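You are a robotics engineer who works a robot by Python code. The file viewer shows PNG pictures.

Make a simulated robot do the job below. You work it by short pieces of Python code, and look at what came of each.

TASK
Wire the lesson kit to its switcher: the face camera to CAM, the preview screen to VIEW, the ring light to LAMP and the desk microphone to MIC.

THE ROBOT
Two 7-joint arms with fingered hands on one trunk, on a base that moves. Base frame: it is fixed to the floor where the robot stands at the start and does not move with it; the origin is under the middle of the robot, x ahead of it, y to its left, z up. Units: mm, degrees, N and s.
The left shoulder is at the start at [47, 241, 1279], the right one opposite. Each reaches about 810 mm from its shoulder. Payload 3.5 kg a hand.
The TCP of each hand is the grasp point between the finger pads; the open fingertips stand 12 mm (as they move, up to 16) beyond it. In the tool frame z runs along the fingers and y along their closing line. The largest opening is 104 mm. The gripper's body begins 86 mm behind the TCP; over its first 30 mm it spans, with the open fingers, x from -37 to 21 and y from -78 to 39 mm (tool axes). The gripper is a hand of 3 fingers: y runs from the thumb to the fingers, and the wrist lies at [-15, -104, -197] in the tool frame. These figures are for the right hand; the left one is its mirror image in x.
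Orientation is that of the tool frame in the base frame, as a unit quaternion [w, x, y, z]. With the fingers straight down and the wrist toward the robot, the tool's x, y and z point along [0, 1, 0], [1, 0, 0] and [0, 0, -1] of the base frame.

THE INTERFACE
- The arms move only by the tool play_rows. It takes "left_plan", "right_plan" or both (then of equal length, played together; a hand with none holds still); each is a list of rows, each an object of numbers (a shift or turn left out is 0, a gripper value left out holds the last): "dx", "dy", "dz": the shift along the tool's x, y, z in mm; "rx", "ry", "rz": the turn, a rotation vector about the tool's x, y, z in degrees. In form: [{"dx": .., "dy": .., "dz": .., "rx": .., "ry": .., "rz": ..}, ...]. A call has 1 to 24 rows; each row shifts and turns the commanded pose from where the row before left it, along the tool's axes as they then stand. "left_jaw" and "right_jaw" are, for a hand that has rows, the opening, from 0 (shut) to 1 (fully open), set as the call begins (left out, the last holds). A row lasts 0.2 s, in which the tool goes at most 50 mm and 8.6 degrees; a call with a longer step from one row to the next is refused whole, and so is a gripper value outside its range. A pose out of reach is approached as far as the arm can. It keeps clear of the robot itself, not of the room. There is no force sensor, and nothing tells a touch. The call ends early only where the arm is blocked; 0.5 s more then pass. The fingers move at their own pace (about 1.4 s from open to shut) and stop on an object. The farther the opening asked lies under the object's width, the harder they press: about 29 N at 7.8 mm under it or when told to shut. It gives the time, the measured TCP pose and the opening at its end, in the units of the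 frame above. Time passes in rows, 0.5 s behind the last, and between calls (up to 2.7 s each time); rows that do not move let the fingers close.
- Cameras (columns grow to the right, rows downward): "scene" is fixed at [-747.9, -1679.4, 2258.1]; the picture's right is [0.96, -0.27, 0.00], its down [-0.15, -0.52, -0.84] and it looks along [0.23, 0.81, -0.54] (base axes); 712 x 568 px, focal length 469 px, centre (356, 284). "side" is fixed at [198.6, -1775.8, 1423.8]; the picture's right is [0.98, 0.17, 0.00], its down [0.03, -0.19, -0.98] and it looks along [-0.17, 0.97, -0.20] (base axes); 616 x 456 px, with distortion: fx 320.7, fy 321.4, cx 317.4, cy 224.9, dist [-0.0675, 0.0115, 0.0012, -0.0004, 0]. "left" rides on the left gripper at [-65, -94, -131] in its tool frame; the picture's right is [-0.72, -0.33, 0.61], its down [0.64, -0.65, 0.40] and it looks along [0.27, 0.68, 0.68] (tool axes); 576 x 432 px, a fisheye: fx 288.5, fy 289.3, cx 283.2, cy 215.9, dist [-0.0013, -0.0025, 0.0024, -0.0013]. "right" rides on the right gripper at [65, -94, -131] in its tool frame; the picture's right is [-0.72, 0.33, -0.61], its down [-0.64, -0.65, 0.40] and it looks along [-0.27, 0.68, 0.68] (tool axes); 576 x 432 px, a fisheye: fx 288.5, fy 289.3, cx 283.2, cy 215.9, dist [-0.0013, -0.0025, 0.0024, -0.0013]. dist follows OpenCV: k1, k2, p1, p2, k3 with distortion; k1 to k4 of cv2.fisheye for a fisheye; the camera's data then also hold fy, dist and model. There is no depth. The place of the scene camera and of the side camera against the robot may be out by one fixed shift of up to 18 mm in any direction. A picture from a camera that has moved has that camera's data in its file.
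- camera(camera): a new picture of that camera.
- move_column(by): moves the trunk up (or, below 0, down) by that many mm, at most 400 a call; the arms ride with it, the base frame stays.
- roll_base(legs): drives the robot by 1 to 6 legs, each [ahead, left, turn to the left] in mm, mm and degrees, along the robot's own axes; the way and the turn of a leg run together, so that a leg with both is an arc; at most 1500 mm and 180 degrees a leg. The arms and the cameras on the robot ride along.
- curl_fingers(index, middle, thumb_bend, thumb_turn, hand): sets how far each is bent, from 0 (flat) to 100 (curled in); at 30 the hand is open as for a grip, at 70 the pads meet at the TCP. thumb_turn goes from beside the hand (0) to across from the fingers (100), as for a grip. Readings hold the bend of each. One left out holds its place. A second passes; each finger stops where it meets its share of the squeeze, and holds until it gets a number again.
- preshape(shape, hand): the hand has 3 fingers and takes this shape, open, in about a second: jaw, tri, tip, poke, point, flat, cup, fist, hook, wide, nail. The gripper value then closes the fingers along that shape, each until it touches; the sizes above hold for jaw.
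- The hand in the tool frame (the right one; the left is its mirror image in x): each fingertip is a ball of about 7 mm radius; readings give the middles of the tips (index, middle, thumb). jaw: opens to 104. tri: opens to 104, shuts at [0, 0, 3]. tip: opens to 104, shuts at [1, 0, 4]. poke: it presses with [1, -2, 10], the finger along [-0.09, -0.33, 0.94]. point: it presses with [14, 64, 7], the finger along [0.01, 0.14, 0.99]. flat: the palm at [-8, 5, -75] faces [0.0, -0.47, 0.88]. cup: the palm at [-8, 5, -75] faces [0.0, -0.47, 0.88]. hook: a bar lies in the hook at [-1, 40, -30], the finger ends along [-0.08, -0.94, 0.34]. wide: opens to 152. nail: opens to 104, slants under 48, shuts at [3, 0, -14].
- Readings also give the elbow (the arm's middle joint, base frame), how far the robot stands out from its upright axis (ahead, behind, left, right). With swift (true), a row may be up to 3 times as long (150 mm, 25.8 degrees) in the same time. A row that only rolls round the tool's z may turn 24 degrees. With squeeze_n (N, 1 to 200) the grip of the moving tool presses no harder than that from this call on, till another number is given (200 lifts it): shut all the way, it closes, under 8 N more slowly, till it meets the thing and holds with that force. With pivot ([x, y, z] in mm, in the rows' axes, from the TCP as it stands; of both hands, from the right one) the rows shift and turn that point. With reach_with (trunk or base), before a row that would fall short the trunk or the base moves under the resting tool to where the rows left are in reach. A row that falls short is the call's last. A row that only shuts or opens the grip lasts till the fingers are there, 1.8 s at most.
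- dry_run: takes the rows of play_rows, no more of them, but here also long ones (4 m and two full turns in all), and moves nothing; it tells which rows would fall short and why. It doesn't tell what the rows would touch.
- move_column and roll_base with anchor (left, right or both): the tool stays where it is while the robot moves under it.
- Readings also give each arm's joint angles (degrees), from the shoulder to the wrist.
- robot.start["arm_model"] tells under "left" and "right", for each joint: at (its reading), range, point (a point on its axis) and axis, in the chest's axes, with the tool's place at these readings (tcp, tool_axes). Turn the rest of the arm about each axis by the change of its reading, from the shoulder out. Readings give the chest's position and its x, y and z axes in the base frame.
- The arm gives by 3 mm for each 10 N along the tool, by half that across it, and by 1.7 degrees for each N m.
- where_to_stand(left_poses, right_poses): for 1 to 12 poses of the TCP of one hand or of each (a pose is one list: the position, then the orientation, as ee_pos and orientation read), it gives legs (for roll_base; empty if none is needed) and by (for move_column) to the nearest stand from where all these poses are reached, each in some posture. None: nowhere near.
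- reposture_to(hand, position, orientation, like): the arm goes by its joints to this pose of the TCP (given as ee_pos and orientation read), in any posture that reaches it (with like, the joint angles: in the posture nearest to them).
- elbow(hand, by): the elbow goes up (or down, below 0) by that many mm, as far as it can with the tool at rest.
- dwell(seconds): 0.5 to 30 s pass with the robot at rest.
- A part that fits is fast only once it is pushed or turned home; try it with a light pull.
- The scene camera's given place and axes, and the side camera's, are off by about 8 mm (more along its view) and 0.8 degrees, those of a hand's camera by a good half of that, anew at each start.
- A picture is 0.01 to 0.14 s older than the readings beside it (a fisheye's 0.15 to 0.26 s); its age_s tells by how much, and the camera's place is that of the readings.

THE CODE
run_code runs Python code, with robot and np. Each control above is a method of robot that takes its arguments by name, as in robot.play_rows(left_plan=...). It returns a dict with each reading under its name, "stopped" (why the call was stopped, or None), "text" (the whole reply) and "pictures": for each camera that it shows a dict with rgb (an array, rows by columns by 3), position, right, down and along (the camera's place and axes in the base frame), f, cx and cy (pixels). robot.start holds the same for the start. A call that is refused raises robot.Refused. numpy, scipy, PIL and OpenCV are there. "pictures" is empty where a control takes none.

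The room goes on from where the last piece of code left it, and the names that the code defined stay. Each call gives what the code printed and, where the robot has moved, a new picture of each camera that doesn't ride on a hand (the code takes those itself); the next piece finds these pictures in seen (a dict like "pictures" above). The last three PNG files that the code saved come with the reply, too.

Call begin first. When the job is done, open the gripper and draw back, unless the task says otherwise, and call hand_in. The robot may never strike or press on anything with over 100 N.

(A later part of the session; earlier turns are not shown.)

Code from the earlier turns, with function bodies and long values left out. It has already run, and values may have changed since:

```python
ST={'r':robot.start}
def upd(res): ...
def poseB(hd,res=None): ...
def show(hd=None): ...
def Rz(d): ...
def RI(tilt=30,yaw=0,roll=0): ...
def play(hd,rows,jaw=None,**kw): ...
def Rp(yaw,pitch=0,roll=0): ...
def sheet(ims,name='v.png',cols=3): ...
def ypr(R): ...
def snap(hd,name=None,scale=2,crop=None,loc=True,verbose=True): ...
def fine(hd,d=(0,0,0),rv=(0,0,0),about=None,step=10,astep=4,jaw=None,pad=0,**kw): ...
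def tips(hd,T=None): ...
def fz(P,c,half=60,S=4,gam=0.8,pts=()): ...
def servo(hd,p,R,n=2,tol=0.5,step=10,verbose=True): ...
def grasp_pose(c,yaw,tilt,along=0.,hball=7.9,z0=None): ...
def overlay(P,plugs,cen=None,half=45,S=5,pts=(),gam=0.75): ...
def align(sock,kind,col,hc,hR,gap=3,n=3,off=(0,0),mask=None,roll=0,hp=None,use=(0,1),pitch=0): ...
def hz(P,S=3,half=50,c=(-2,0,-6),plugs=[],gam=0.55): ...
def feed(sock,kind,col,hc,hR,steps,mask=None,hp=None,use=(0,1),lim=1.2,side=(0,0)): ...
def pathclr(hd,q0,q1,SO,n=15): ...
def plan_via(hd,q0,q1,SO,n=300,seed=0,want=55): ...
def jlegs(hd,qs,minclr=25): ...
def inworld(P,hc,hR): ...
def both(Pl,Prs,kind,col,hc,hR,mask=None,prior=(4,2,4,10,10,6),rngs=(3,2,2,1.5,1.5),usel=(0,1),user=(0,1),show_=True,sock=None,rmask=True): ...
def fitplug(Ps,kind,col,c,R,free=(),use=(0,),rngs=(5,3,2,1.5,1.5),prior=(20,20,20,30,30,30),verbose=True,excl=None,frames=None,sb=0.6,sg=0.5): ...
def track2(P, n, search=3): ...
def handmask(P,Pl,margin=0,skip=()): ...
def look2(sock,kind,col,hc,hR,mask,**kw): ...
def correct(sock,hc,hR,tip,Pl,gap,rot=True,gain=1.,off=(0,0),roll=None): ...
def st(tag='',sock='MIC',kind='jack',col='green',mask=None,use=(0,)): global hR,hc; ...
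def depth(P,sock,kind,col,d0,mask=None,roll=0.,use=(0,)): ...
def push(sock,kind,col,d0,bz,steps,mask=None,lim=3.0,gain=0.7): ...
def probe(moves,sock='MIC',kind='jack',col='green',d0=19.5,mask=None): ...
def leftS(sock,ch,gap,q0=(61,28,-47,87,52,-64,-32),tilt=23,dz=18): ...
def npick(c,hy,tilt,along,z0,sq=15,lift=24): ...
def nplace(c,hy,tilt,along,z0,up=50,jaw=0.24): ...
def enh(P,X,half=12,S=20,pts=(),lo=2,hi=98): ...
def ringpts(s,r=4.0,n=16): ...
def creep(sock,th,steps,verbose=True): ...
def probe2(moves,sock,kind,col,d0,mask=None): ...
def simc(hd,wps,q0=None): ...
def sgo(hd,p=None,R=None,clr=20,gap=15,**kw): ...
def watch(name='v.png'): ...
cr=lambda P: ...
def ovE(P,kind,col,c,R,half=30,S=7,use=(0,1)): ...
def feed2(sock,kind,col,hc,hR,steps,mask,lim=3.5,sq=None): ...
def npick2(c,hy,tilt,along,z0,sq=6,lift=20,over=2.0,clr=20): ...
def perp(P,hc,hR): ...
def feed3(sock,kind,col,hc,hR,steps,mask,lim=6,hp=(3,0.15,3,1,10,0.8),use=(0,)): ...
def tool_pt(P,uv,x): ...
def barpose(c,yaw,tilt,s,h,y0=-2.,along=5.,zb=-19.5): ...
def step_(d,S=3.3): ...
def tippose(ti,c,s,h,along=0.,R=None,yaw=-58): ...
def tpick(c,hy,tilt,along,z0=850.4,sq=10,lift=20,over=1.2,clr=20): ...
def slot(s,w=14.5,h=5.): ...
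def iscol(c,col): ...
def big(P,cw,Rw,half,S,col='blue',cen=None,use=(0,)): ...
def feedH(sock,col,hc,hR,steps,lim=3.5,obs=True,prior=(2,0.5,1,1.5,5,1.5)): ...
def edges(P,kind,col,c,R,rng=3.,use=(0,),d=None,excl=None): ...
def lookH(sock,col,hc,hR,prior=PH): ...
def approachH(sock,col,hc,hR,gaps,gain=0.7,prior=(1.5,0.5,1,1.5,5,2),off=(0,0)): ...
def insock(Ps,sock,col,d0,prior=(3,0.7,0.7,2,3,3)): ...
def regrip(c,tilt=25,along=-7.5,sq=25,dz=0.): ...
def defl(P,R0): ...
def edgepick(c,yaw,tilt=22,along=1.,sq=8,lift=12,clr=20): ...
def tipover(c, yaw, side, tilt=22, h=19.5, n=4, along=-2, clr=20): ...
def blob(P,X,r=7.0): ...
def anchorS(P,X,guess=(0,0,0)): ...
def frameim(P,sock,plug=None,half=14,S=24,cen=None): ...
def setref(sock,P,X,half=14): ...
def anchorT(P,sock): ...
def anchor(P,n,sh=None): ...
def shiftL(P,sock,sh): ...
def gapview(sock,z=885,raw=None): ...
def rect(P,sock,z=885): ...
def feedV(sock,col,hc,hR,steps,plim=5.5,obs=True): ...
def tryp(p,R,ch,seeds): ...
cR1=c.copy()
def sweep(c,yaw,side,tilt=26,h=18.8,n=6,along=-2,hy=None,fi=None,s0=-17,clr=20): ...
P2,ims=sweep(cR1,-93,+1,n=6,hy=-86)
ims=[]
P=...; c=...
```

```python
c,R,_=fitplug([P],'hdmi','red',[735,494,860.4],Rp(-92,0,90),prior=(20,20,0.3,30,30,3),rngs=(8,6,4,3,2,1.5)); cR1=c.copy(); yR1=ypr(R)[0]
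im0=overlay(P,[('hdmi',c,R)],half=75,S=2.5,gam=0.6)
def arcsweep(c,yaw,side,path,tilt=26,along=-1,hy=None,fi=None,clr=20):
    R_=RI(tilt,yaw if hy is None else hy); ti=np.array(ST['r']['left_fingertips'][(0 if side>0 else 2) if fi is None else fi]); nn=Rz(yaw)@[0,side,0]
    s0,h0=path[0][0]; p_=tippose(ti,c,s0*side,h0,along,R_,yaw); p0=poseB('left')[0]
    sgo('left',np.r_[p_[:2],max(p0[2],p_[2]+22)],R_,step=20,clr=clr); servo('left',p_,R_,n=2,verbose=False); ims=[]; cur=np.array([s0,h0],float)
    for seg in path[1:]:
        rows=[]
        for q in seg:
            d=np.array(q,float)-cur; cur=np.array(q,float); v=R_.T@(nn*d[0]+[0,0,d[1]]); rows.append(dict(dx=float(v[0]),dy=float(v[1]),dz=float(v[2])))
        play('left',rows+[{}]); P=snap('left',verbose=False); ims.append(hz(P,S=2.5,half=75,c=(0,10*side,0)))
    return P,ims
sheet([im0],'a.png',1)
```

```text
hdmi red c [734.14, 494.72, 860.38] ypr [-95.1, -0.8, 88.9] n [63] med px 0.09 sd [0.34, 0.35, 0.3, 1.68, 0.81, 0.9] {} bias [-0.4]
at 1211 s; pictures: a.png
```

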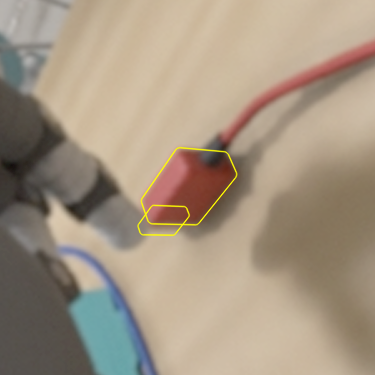

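```python
ARC=[[(-18,13)],[(-15.5,14.2),(-14,15.7),(-12.75,17),(-11,18.6),(-9.5,19.9)],[(-7.7,21.1),(-5.85,22.1),(-3.8,22.9),(-1.8,23.4)],[(1.5,23.7),(4.5,23.7)],[(8,23.3),(11,22.6)],[(13.5,21.2),(16,19.5)]]
P2,ims=arcsweep(cR1,-94,-1,ARC,hy=-84)
sheet(ims,'a.png',3); show('left'); print(tips('left',P2['T']).round(1))
```

```text
left B [684.1 495.1 872.8] x [0.097, -0.892, 0.441] y [-0.994, -0.106, 0.004] z [0.043, -0.439, -0.898] w 52.6 J [85.7, 93.1, -97.1, 109.7, 123.8, -90.3, -158.4] elbow [ 544.3  691.8 1149.7]
t 1219.0 baseB [326.  185.9] hdg -13.7 chest [ 384.3  172.1 1161.7] tilt 9.5 [-255.0, 499.0]
[[651.7 489.6 868.9]
 [687.1 507.8 919.3]
 [717.8 497.1 869.4]]
at 1219 s; pictures: scene, side, a.png
```

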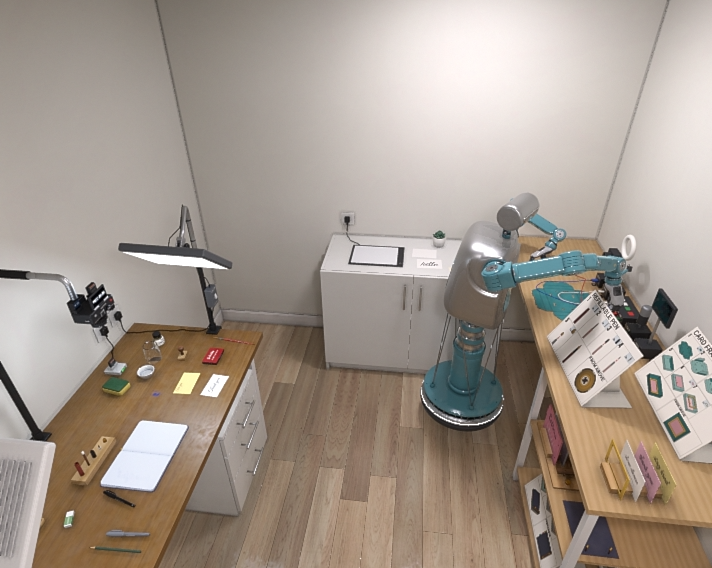

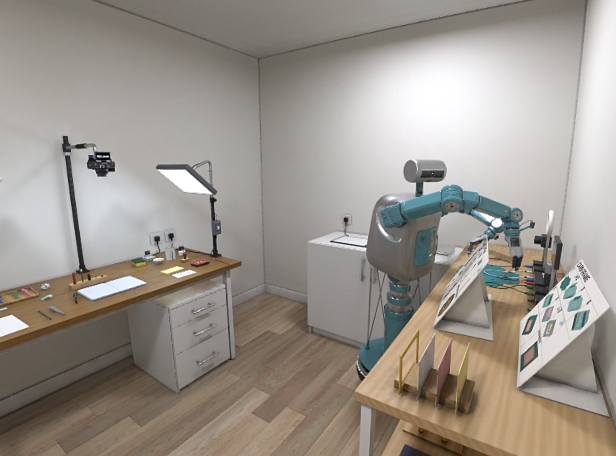

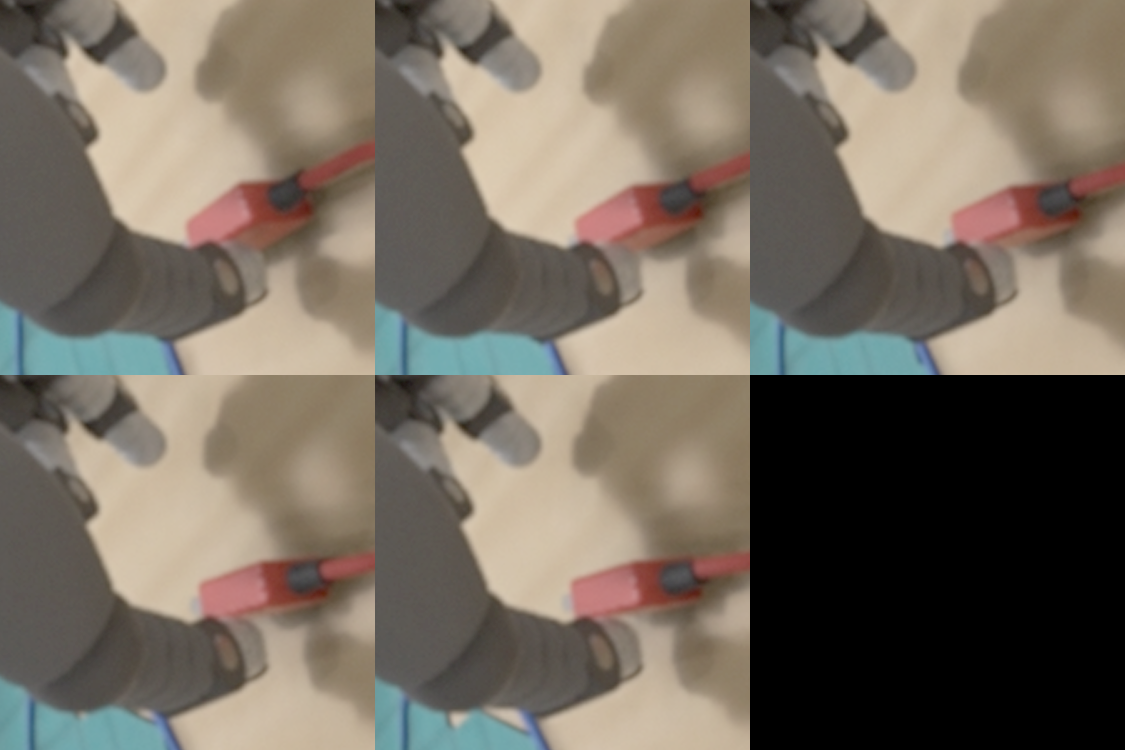

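```python
fine('left',[2,0,45],step=12,pad=1); P=snap('left',verbose=False); P['ex']=None
for y0 in (-105,-118):
    c,R,_=fitplug([P],'hdmi','red',[706,497,860.4],Rp(y0,0,90),prior=(20,20,0.3,30,30,3),rngs=(8,6,4,3,2,1.5))
ims=[overlay(P,[('hdmi',c,R)],half=75,S=2.5,gam=0.6)]; cR1=c.copy(); yR1=ypr(R)[0]
print({k:v for k,v in ST['r'].items() if 'left' in k and 'joint' not in k})
for m in (85,80,75,70):
    res=upd(robot.curl_fingers(middle=m,hand='left')); print(m,ST['r']['left_fingertips'],[ (k,v) for k,v in res.items() if 'left' in k and ('bend' in k or 'curl' in k)])
    P=snap('left',verbose=False); ims.append(hz(P,S=2.5,half=75,c=(0,0,0)))
sheet(ims,'a.png',3)
```

```text
hdmi red c [705.08, 503.1, 860.37] ypr [-111.2, -1.2, 87.6] n [74] med px 0.23 sd [0.17, 0.36, 0.3, 0.75, 0.43, 2.52] {} bias [0.1]
hdmi red c [702.14, 496.3, 860.41] ypr [-111.4, -0.4, 85.3] n [58] med px 0.13 sd [0.33, 0.66, 0.3, 0.74, 0.62, 2.94] {} bias [0.4]
{'left_ee_pos': [826.5, 186.9, 918.0], 'left_orientation': [-0.181, -0.581, 0.783, -0.133], 'left_width': 52.6, 'left_shape': 'tip', 'left_bend': [49.0, 93.0, 50.0, 100.0], 'left_fingertips': [[0.2, 33.0, 4.1], [9.6, -4.0, -47.6], [0.2, -33.5, 3.3]], 'left_elbow': [762.4, 432.1, 1156.4], 'trunk travel left (down, up)': [-255.0, 499.0]}
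85 [[0.2, 33.0, 4.1], [10.4, -8.2, -45.8], [0.2, -33.5, 3.3]] [('left_bend', [49.0, 93.0, 50.0, 100.0])]
80 [[0.2, 33.0, 4.1], [10.4, -9.3, -37.0], [0.2, -33.5, 3.3]] [('left_bend', [49.0, 89.0, 50.0, 100.0])]
75 [[0.2, 33.0, 4.1], [9.4, -7.4, -27.5], [0.2, -33.5, 3.3]] [('left_bend', [49.0, 84.0, 50.0, 100.0])]
70 [[0.2, 33.0, 4.1], [9.1, -4.8, -18.2], [0.2, -33.5, 3.3]] [('left_bend', [49.0, 80.0, 50.0, 100.0])]
at 1225 s; pictures: scene, side, a.png
```

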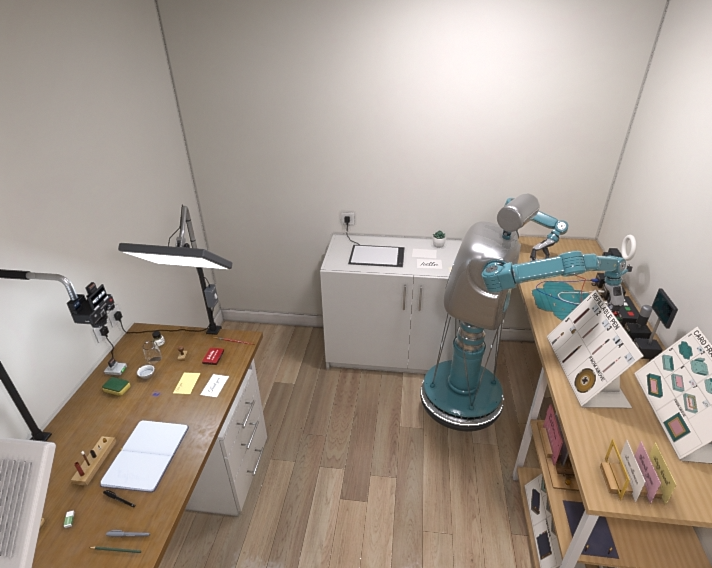

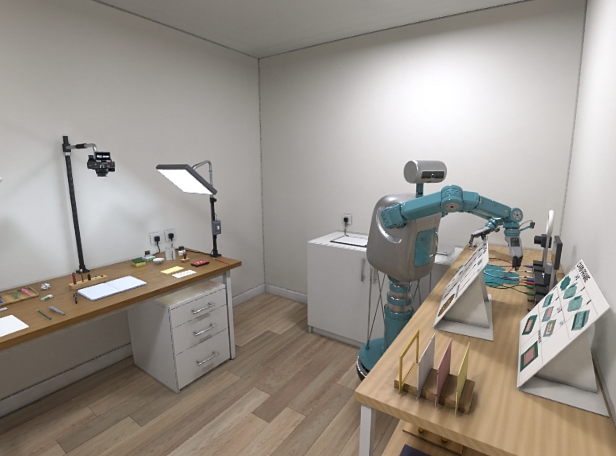

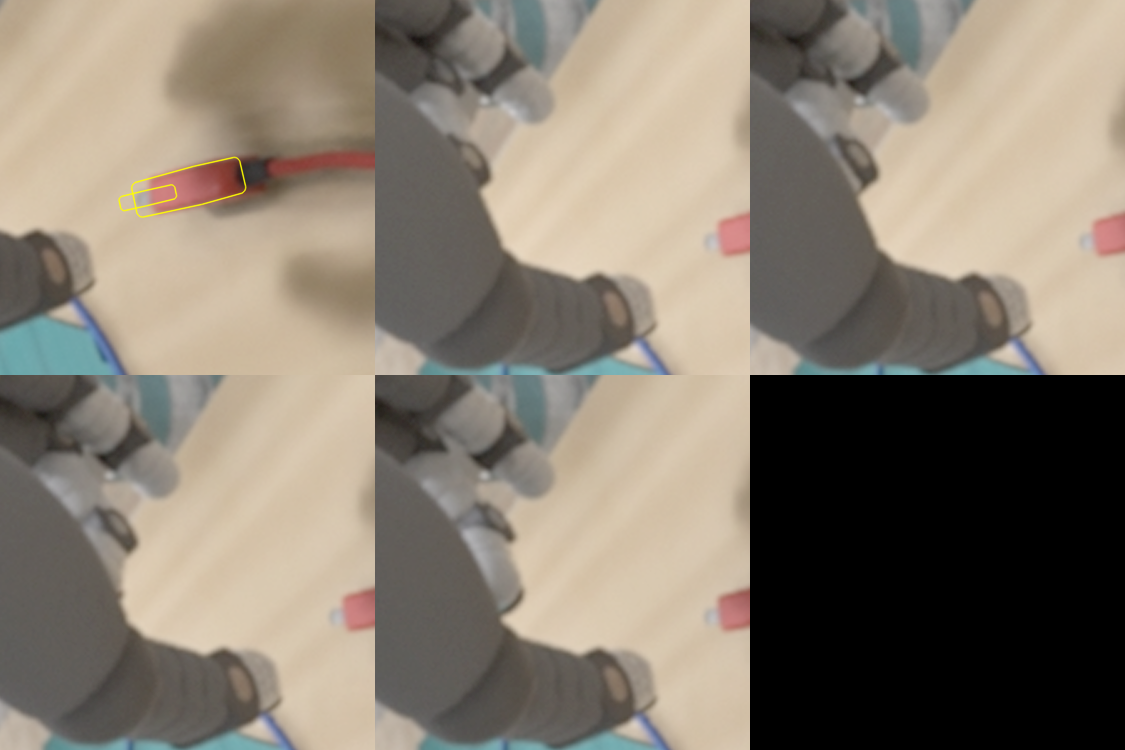

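```python
for i in range(2):
    upd(robot.dwell(seconds=1.5)); print(ST['r']['left_fingertips'],ST['r']['left_bend'],ST['r']['left_shape'],ST['r']['left_width'])
P=snap('left',verbose=False); sheet([hz(P,S=4,half=75,c=(0,0,0))],'a.png',1)
```

```text
[[0.0, 33.9, 4.0], [9.4, -3.2, -9.5], [0.2, -33.5, 3.3]] [49.0, 77.0, 55.0, 100.0] fingers 52.8
[[0.0, 33.9, 4.0], [10.5, 0.7, -1.0], [0.2, -33.5, 3.3]] [49.0, 73.0, 55.0, 100.0] fingers 52.9
at 1228 s; pictures: scene, side, a.png
```

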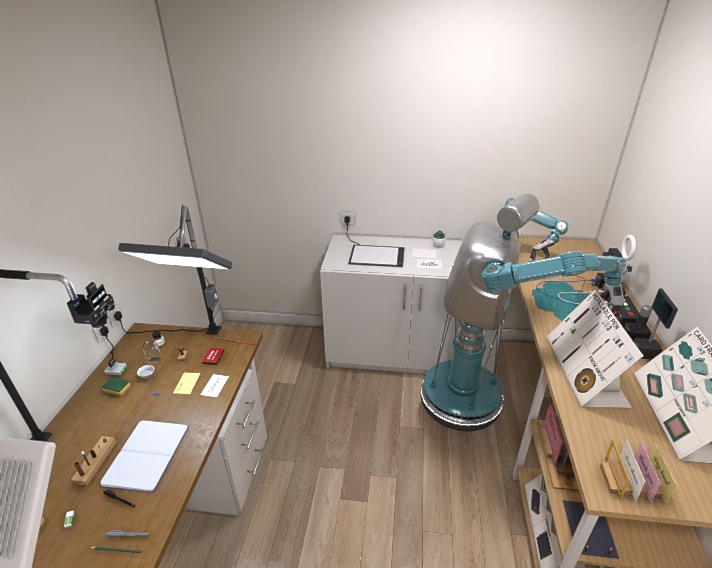

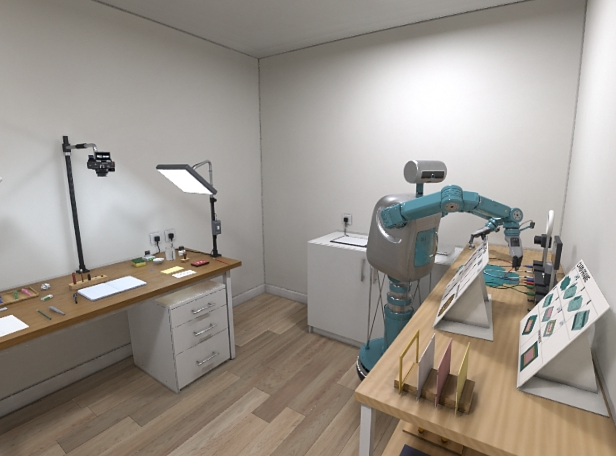

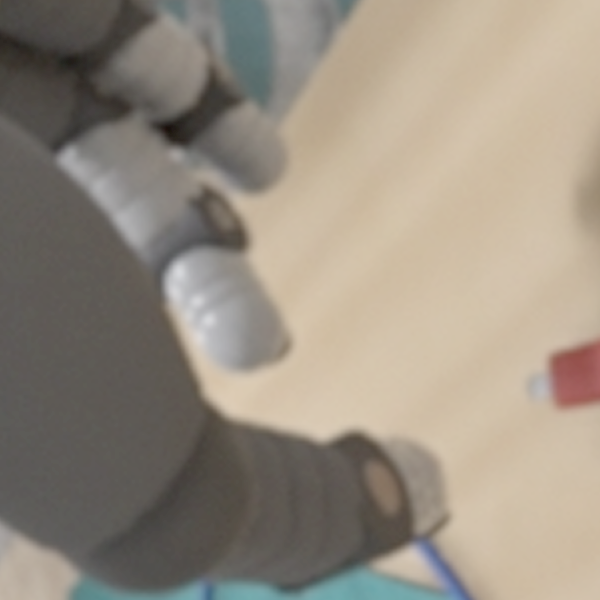

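```python
def fr(): print(ST['r']['left_fingertips'],ST['r']['left_bend'],ST['r']['left_shape'],ST['r']['left_width'])
upd(robot.curl_fingers(middle=73,hand='left')); fr()
upd(robot.dwell(seconds=3)); fr()
fine('left',[0,0,3],pad=1); fr()
P=snap('left',verbose=False); sheet([hz(P,S=4,half=75,c=(0,0,0))],'a.png',1); print(tips('left',P['T']).round(1))
```

```text
[[0.3, 33.0, 4.0], [10.1, 0.9, -1.4], [0.2, -33.5, 3.3]] [49.0, 73.0, 55.0, 100.0] fingers 52.5
[[0.3, 33.0, 4.0], [10.1, 0.9, -1.4], [0.2, -33.5, 3.3]] [49.0, 73.0, 55.0, 100.0] fingers 52.5
[[0.3, 33.0, 4.0], [10.1, 0.9, -1.4], [0.2, -33.5, 3.3]] [49.0, 73.0, 55.0, 100.0] fingers 52.5
[[652.9 490.9 917.5]
 [685.6 487.9 926.5]
 [719.  498.4 917.8]]
at 1232 s; pictures: scene, side, a.png
```

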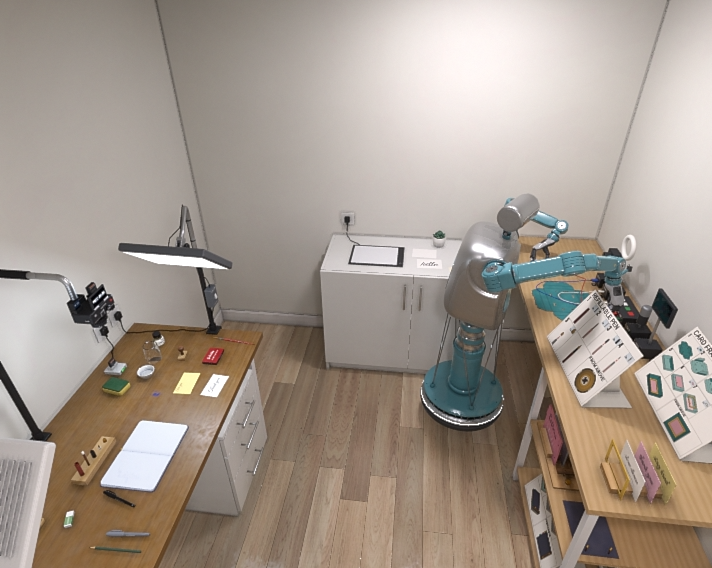

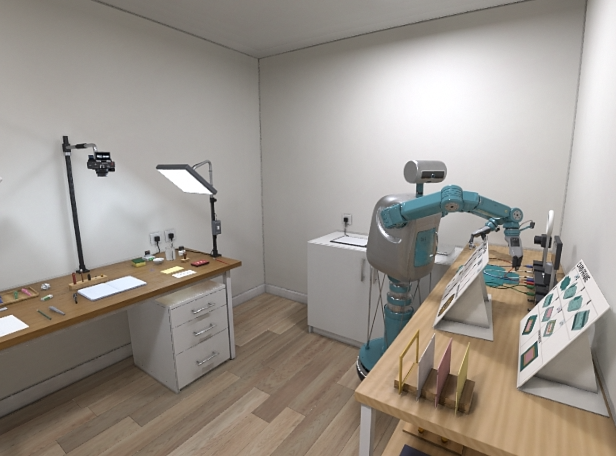

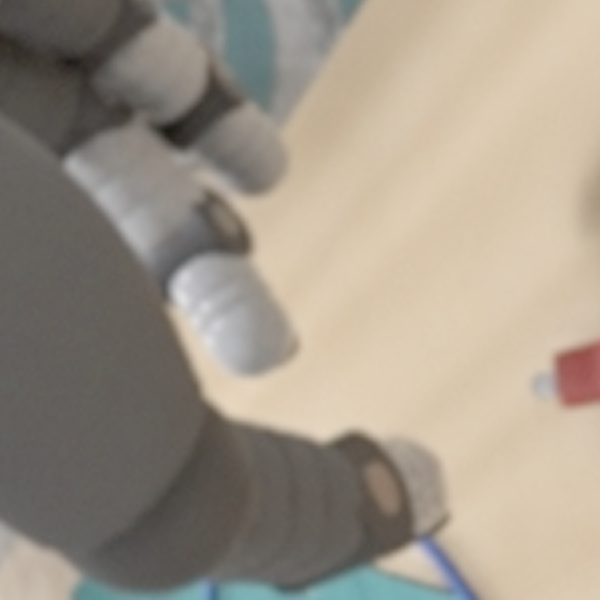

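```python
upd(robot.curl_fingers(middle=73.6,hand='left')); fr()
ims=[]
for i_,t_ in ((56,59),(60,62)):
    upd(robot.curl_fingers(index=i_,thumb_bend=t_,hand='left')); fr()
    upd(robot.dwell(seconds=2)); fr()
    P=snap('left',verbose=False); ims.append(hz(P,S=3,half=75,c=(0,0,0)))
play('left',[{}],jaw=0.2); fr(); P=snap('left',verbose=False); ims.append(hz(P,S=3,half=75,c=(0,0,0)))
upd(robot.dwell(seconds=1)); fr()
sheet(ims,'a.png',3)
```

```text
[[0.3, 33.0, 4.0], [10.1, 0.9, -1.4], [0.2, -33.5, 3.3]] [49.0, 73.0, 55.0, 100.0] fingers 52.5
[[-4.4, 24.5, 3.5], [9.9, 0.2, -0.5], [-1.9, -22.6, 2.6]] [56.0, 73.0, 60.0, 100.0] fingers 34.0
[[-5.7, 25.6, 3.1], [9.9, 0.2, -0.5], [-1.9, -22.6, 2.6]] [56.0, 73.0, 60.0, 100.0] fingers 33.4
[[-5.8, 19.7, 4.3], [9.9, 0.2, -0.5], [-1.3, -19.5, 2.4]] [60.0, 73.0, 63.0, 100.0] fingers 24.4
[[-5.8, 19.7, 4.3], [9.9, 0.2, -0.5], [-1.3, -19.5, 2.4]] [60.0, 73.0, 63.0, 100.0] fingers 24.4
[[-0.6, 16.8, 5.2], [9.5, -4.3, -47.3], [0.1, -17.7, 3.3]] [61.0, 93.0, 61.0, 100.0] tip 19.9
[[-0.6, 16.8, 5.2], [9.5, -4.3, -47.3], [0.1, -17.7, 3.3]] [61.0, 93.0, 61.0, 100.0] tip 19.6
at 1241 s; pictures: scene, side, a.png
```

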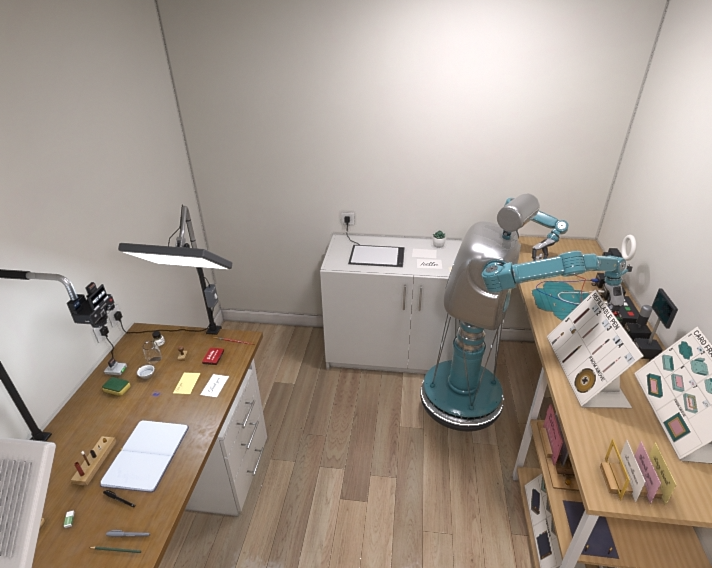

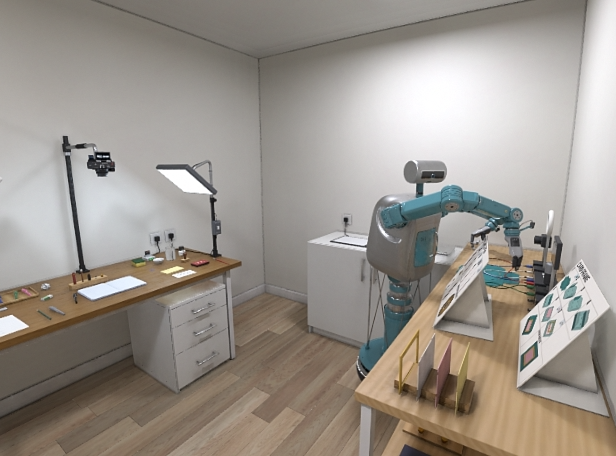

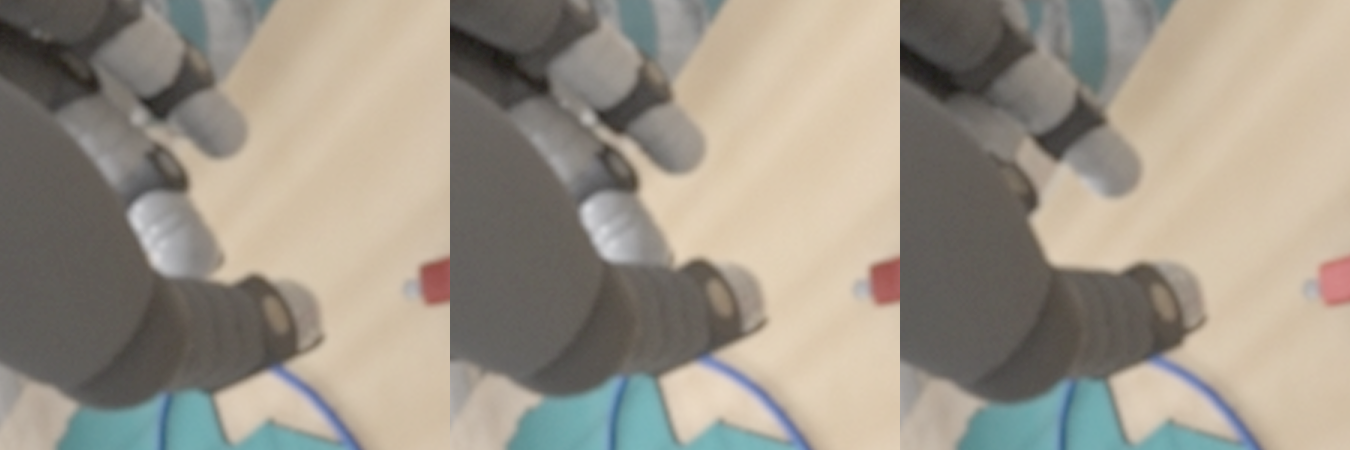

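```python
play('left',[{}],jaw=0.35); fr()
P=snap('left',verbose=False); P['ex']=None
c,R,_=fitplug([P],'hdmi','red',[705,503,860.4],Rp(-111,0,90),prior=(20,20,0.3,30,30,1),rngs=(4,3,2,1.5)); im0=overlay(P,[('hdmi',c,R)],half=50,S=4,gam=0.6)
cR1=c.copy()
p_,R_=grasp_pose(cR1,-94,22,along=0,hball=12); print(simc('left',[(p_+[0,0,25],R_),(p_,R_)]))
sheet([im0],'a.png',1)
```

```text
[[-0.6, 24.8, 4.4], [9.5, -4.3, -47.3], [0.3, -26.0, 3.2]] [56.0, 93.0, 56.0, 100.0] tip 38.0
hdmi red c [705.73, 503.24, 860.37] ypr [-111.4, -0.1, 87.7] n [71] med px 0.21 sd [0.17, 0.37, 0.3, 0.75, 0.41, 0.99] {} bias [0.1]
(0.0006041655060325467, (134, 'cab', 10), np.float64(431.09905213724824), array([  85.7,   86.4,  -94.6,  105.3,  118.3,  -97.6, -160.9]))
at 1242 s; pictures: scene, side, a.png
```

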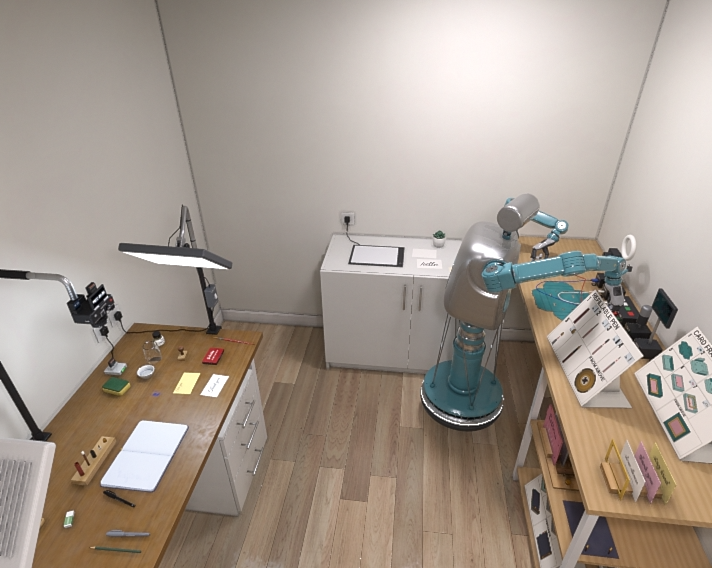

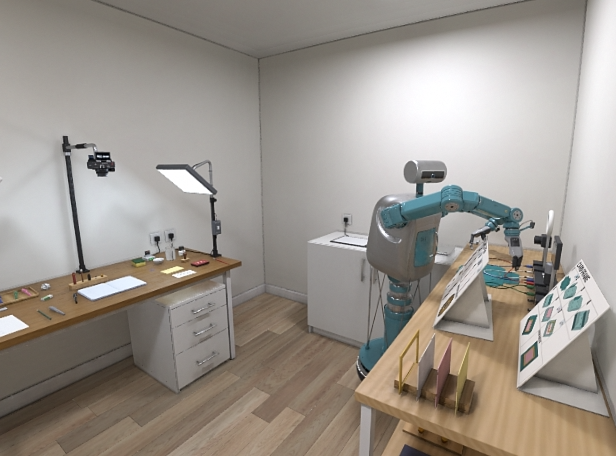

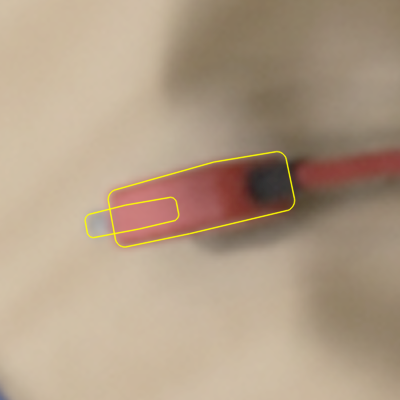

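```python
hc,hR=edgepick(cR1,-99,tilt=22,along=0.,sq=8,lift=4)
P=snap('left',verbose=False); P['ex']=None; T=P['T']
c,R,_=fitplug([P],'hdmi','red',T[0]+T[1]@hc,Rp(-103,0,90),prior=(3,3,1,10,10,15),rngs=(4,3,2,1.5)); ims=[overlay(P,[('hdmi',c,R)],half=50,S=4,gam=0.6)]
hc,hR=T[1].T@(c-T[0]),T[1].T@R
dy=-78-ypr(R)[0]; print(dy)
fine('left',[750-c[0],495-c[1],0],[0,0,dy],about=c+(poseB('left')[0]-T[0]),step=8,astep=4,pad=1)
P=snap('left',verbose=False); P['ex']=None; cw,Rw=inworld(P,hc,hR)
c,R,_=fitplug([P],'hdmi','red',cw,Rw,prior=(2,2,1,10,10,10),rngs=(3,2,1.5)); ims.append(overlay(P,[('hdmi',c,R)],half=50,S=4,gam=0.6))
sheet(ims,'a.png',2); fr()
```

```text
tip [68.0, 100.0, 66.0, 100.0] [[-1.7, 9.9, 2.8], [8.6, -2.3, -59.4], [-1.3, -10.2, 1.4]] 10.9
hdmi red c [705.72, 504.21, 864.01] ypr [-105.5, 0.1, 91.7] n [54] med px 0.12 sd [0.92, 0.84, 0.9, 2.46, 2.02, 2.31] {} bias [0.0]
27.5
hdmi red c [749.89, 494.7, 863.97] ypr [-75.2, 2.8, 91.0] n [53] med px 0.21 sd [0.5, 1.03, 0.83, 2.6, 1.91, 2.12] {} bias [-0.0]
[[-1.7, 9.9, 2.8], [8.6, -2.3, -59.4], [-1.3, -10.2, 1.4]] [68.0, 100.0, 66.0, 100.0] tip 10.9
at 1250 s; pictures: scene, side, a.png
```

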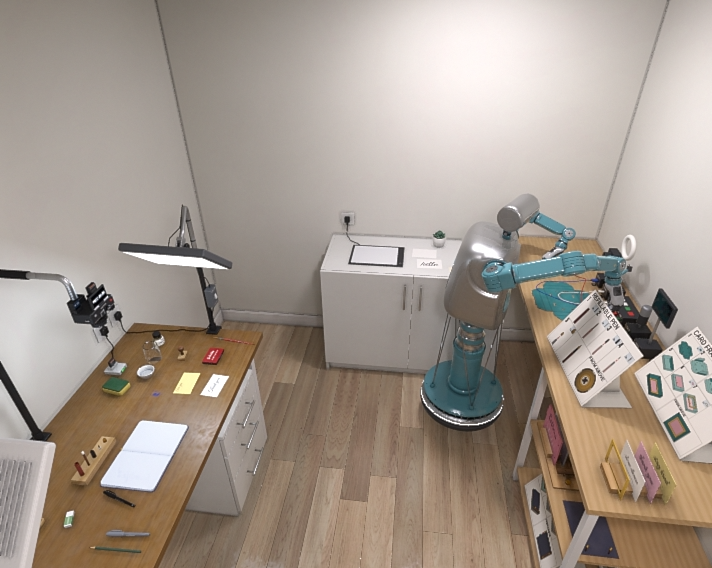

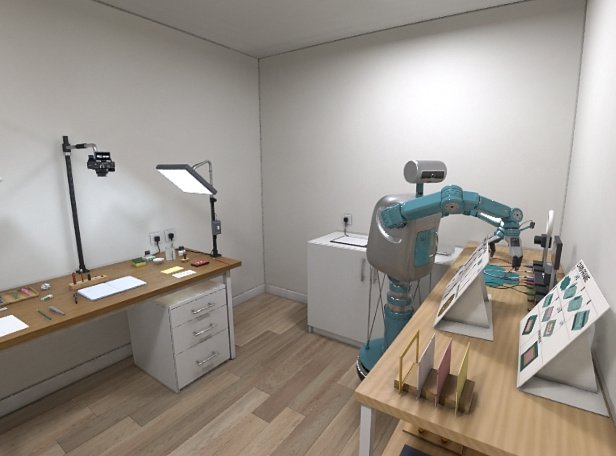

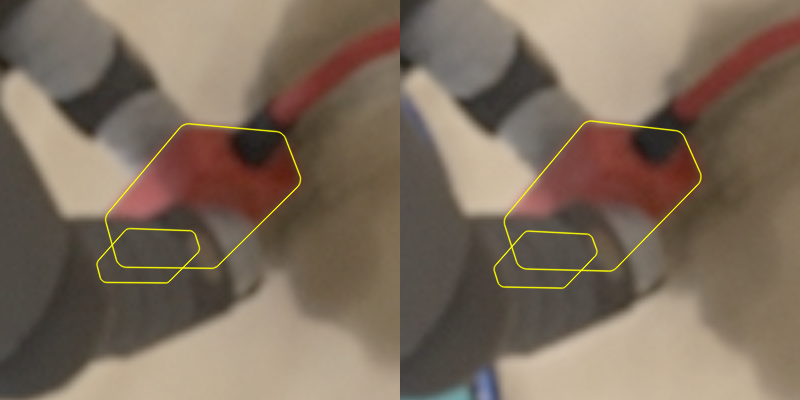

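```python
fine('left',[0,0,-3.8],step=2,pad=1); play('left',[{}],jaw=0.235); fr()
fine('left',[0,0,30],step=10,pad=1); fr()
upd(robot.curl_fingers(thumb_bend=53,hand='left')); upd(robot.dwell(seconds=2)); fr()
upd(robot.curl_fingers(middle=70,hand='left'))
for i in range(8):
    upd(robot.dwell(seconds=1)); fr()
    if ST['r']['left_bend'][1]<=76: break
upd(robot.curl_fingers(middle=73.6,hand='left')); upd(robot.dwell(seconds=2)); fr()
P=snap('left',verbose=False); P['ex']=None
c,R,_=fitplug([P],'hdmi','red',[750,495,860.4],Rp(-80,0,90),prior=(20,20,0.3,30,30,1),rngs=(6,4,3,2,1.5)); cR1=c.copy(); yR1=ypr(R)[0]
sheet([overlay(P,[('hdmi',c,R)],half=100,S=4,gam=0.6)],'a.png',1); print(tips('left',P['T']).round(1))
```

```text
[[-0.3, 18.9, 4.3], [9.2, -3.8, -49.8], [0.1, -19.0, 2.9]] [60.0, 95.0, 60.0, 100.0] tip 25.3
[[-0.3, 18.9, 4.3], [8.4, -4.5, -46.7], [-0.3, -20.2, 2.5]] [60.0, 93.0, 60.0, 100.0] tip 26.2
[[-0.3, 18.9, 4.3], [8.4, -4.5, -46.7], [0.8, -29.1, 3.3]] [60.0, 93.0, 55.0, 100.0] fingers 33.5
[[-0.3, 18.9, 4.3], [9.7, -4.4, -33.3], [0.8, -29.1, 3.3]] [60.0, 86.0, 55.0, 100.0] fingers 33.5
[[-0.3, 18.9, 4.3], [10.0, -5.6, -28.0], [0.8, -29.1, 3.3]] [61.0, 83.0, 55.0, 100.0] fingers 33.1
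[[-0.3, 18.9, 4.3], [9.9, -4.0, -21.9], [0.8, -29.1, 3.3]] [61.0, 81.0, 55.0, 100.0] fingers 33.1
[[-0.3, 18.9, 4.3], [10.4, -4.2, -15.2], [0.8, -29.1, 3.3]] [61.0, 79.0, 55.0, 100.0] fingers 33.5
[[-0.8, 18.1, 3.7], [9.2, -2.3, -10.1], [0.8, -29.1, 3.3]] [61.0, 76.0, 58.0, 100.0] fingers 32.7
[[0.1, 18.7, 4.2], [9.9, 1.5, -0.3], [0.8, -29.1, 3.3]] [61.0, 73.0, 58.0, 100.0] fingers 33.2
hdmi red c [749.68, 495.13, 860.38] ypr [-78.0, -0.8, 90.9] n [71] med px 0.11 sd [0.13, 0.33, 0.3, 1.2, 0.53, 0.73] {} bias [-0.3]
[[731.4 486.7 891.6]
 [750.1 485.1 899.5]
 [776.9 501.5 892.9]]
at 1266 s; pictures: scene, side, a.png
```

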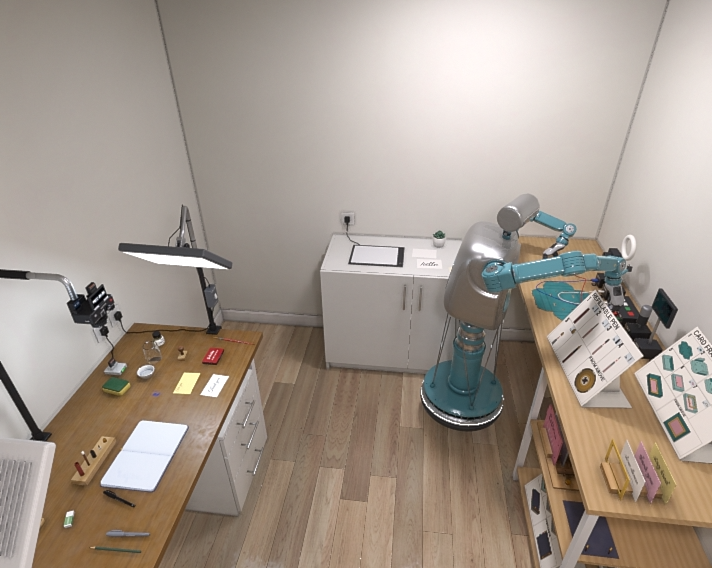

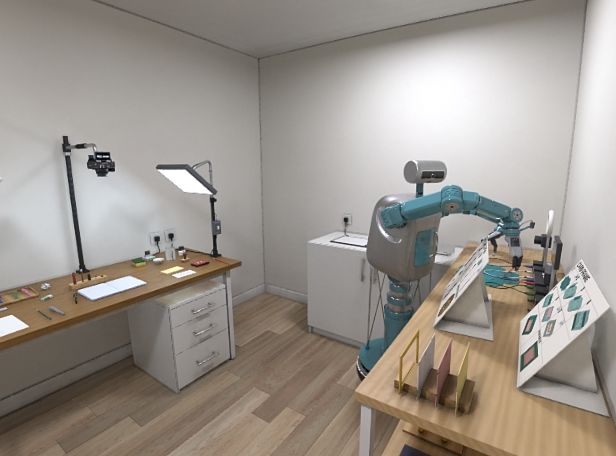

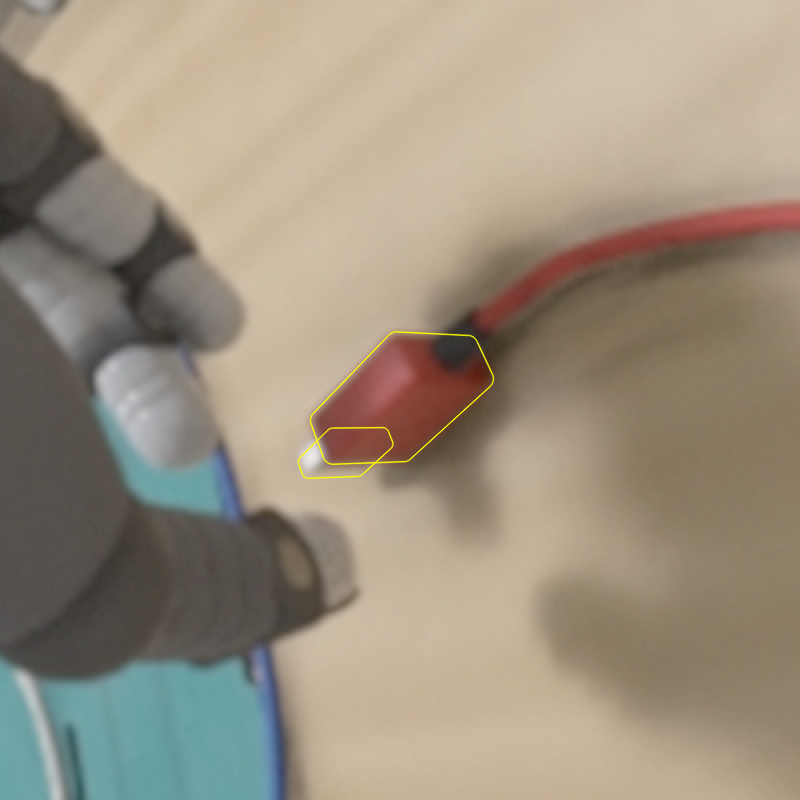

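```python
upd(robot.curl_fingers(middle=74.8,hand='left')); upd(robot.dwell(seconds=1.5)); fr()
upd(robot.curl_fingers(thumb_bend=51,hand='left')); upd(robot.dwell(seconds=1.5)); fr()
ft=np.array(ST['r']['left_fingertips'])
for t in (24,26,30): print(t,((RI(t,0)@(ft-ft[0]).T).T).round(1).tolist())
```

```text
[[0.1, 18.7, 4.2], [9.3, -0.7, -3.3], [0.8, -29.1, 3.3]] [61.0, 74.0, 58.0, 100.0] fingers 33.2
[[0.1, 18.7, 4.2], [9.3, -0.7, -3.3], [1.4, -31.2, 2.8]] [61.0, 74.0, 58.0, 100.0] fingers 34.9
24 [[0.0, 0.0, 0.0], [5.4, 19.4, 10.6], [0.6, 49.9, 1.8]]
26 [[0.0, 0.0, 0.0], [5.0, 19.4, 10.8], [0.6, 49.9, 1.8]]
30 [[0.0, 0.0, 0.0], [4.2, 19.4, 11.1], [0.4, 49.9, 1.9]]
at 1270 s; pictures: scene, side
```

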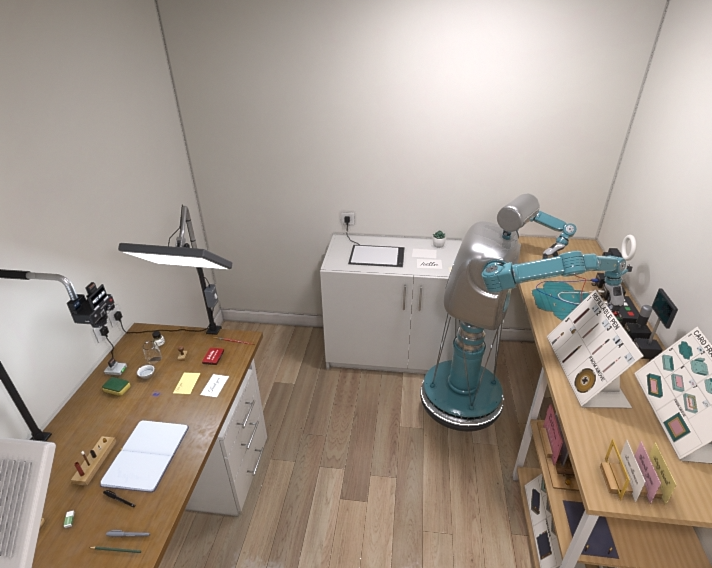

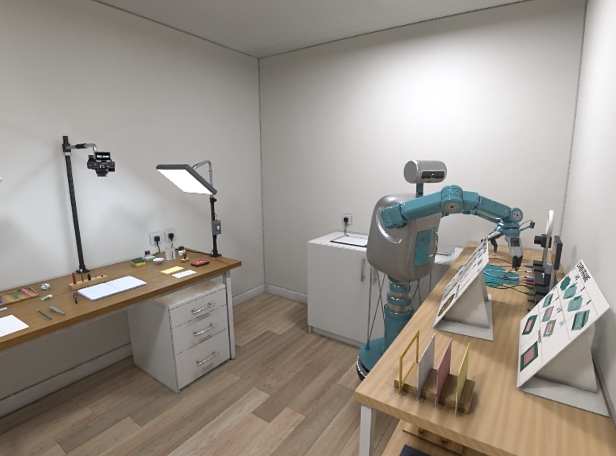

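```python
yaw=-78; R_=RI(21,yaw,-1); ti=np.array(ST['r']['left_fingertips'][1]); nn=Rz(yaw)@[0,1,0]
p_=tippose(ti,cR1,-15.3,19.0,-1,R_,yaw)
sgo('left',p_+[0,0,26],R_,step=15); servo('left',p_+[0,0,15],R_,n=2); P=servo('left',p_,R_,n=2,step=5)
print(tips('left',P['T']).round(1)); ims=[hz(P,S=2.5,half=75,c=(0,0,0))]
for i in range(5):
    fine('left',nn*5,step=2.5,pad=1); P=snap('left',verbose=False); ims.append(hz(P,S=2.5,half=75,c=(0,0,0)))
print(tips('left',P['T']).round(1)); fr()
sheet(ims,'a.png',3)
```

```text
servo err [-0.35, -0.83, -12.08] [-0.06, 0.01, -0.23] 0
  servo err [0.98, 0.57, 0.32] [-0.14, -0.02, 0.26] 2
  servo err [-0.99, -0.83, 0.15] [-0.1, -0.05, 0.23] 2
  servo err [-0.99, -0.83, -14.84] [-0.1, -0.05, 0.23] 2
  servo err [-0.36, 1.24, -1.13] [0.3, 0.04, -0.22] 2
  servo err [-0.28, -1.01, 0.29] [-0.09, 0.04, -0.15] 2
[[714.4 495.6 859.1]
 [734.8 493.9 869.1]
 [763.4 505.4 860.1]]
[[738.1 500.  859. ]
 [758.5 498.2 869.7]
 [785.  509.3 860.1]]
[[-0.1, 19.9, 4.4], [9.5, 0.5, -3.7], [1.3, -27.9, 2.9]] [60.0, 74.0, 58.0, 100.0] fingers 32.3
at 1281 s; pictures: scene, side, a.png
```

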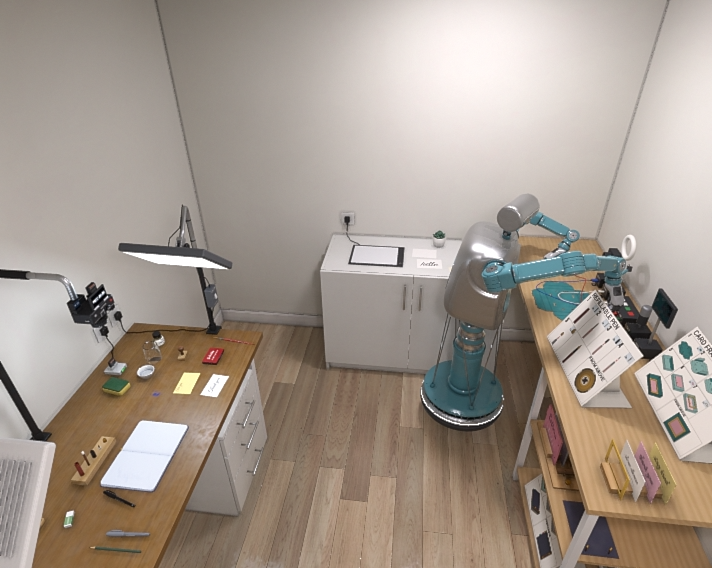

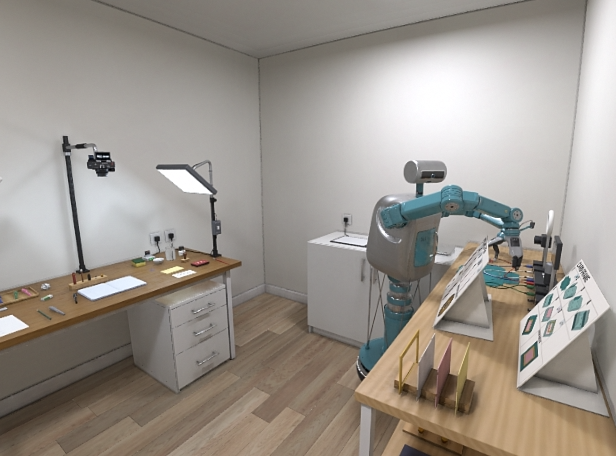

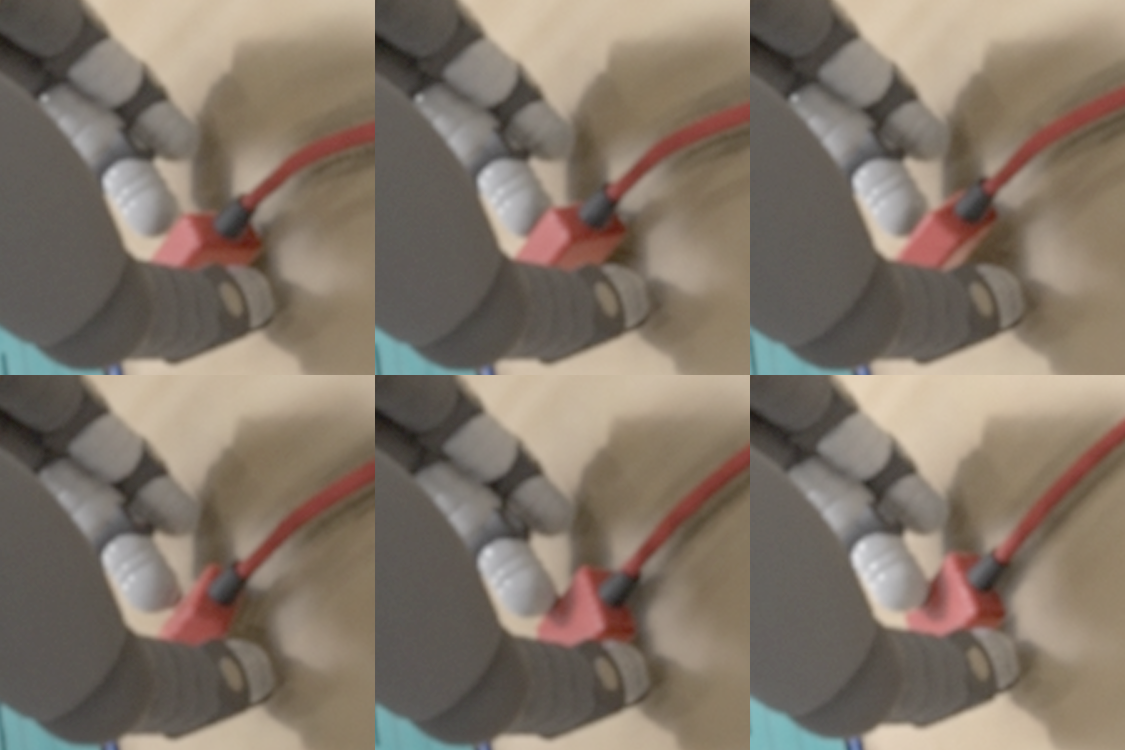

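```python
P['ex']=None
c,R,_=fitplug([P],'hdmi','red',[765.5,498.5,855.65],Rp(-78,0,0),prior=(10,10,0.4,20,20,20),rngs=(5,4,3,2,1.5))
print(((tips('left',P['T'])-c)@R).round(1))
sheet([overlay(P,[('hdmi',c,R)],half=45,S=8,gam=0.6),fz(P,c,half=45,S=8)],'a.png',2)
```

```text
hdmi red c [768.15, 497.51, 855.7] ypr [-73.2, 1.1, 5.5] n [46] med px 0.31 sd [0.32, 0.53, 0.4, 2.55, 1.02, 1.42] {} bias [0.2]
[[-11.  -27.6   6.1]
 [ -3.2  -7.7  14.8]
 [ -6.3  19.9   2.6]]
at 1281 s; pictures: a.png
```

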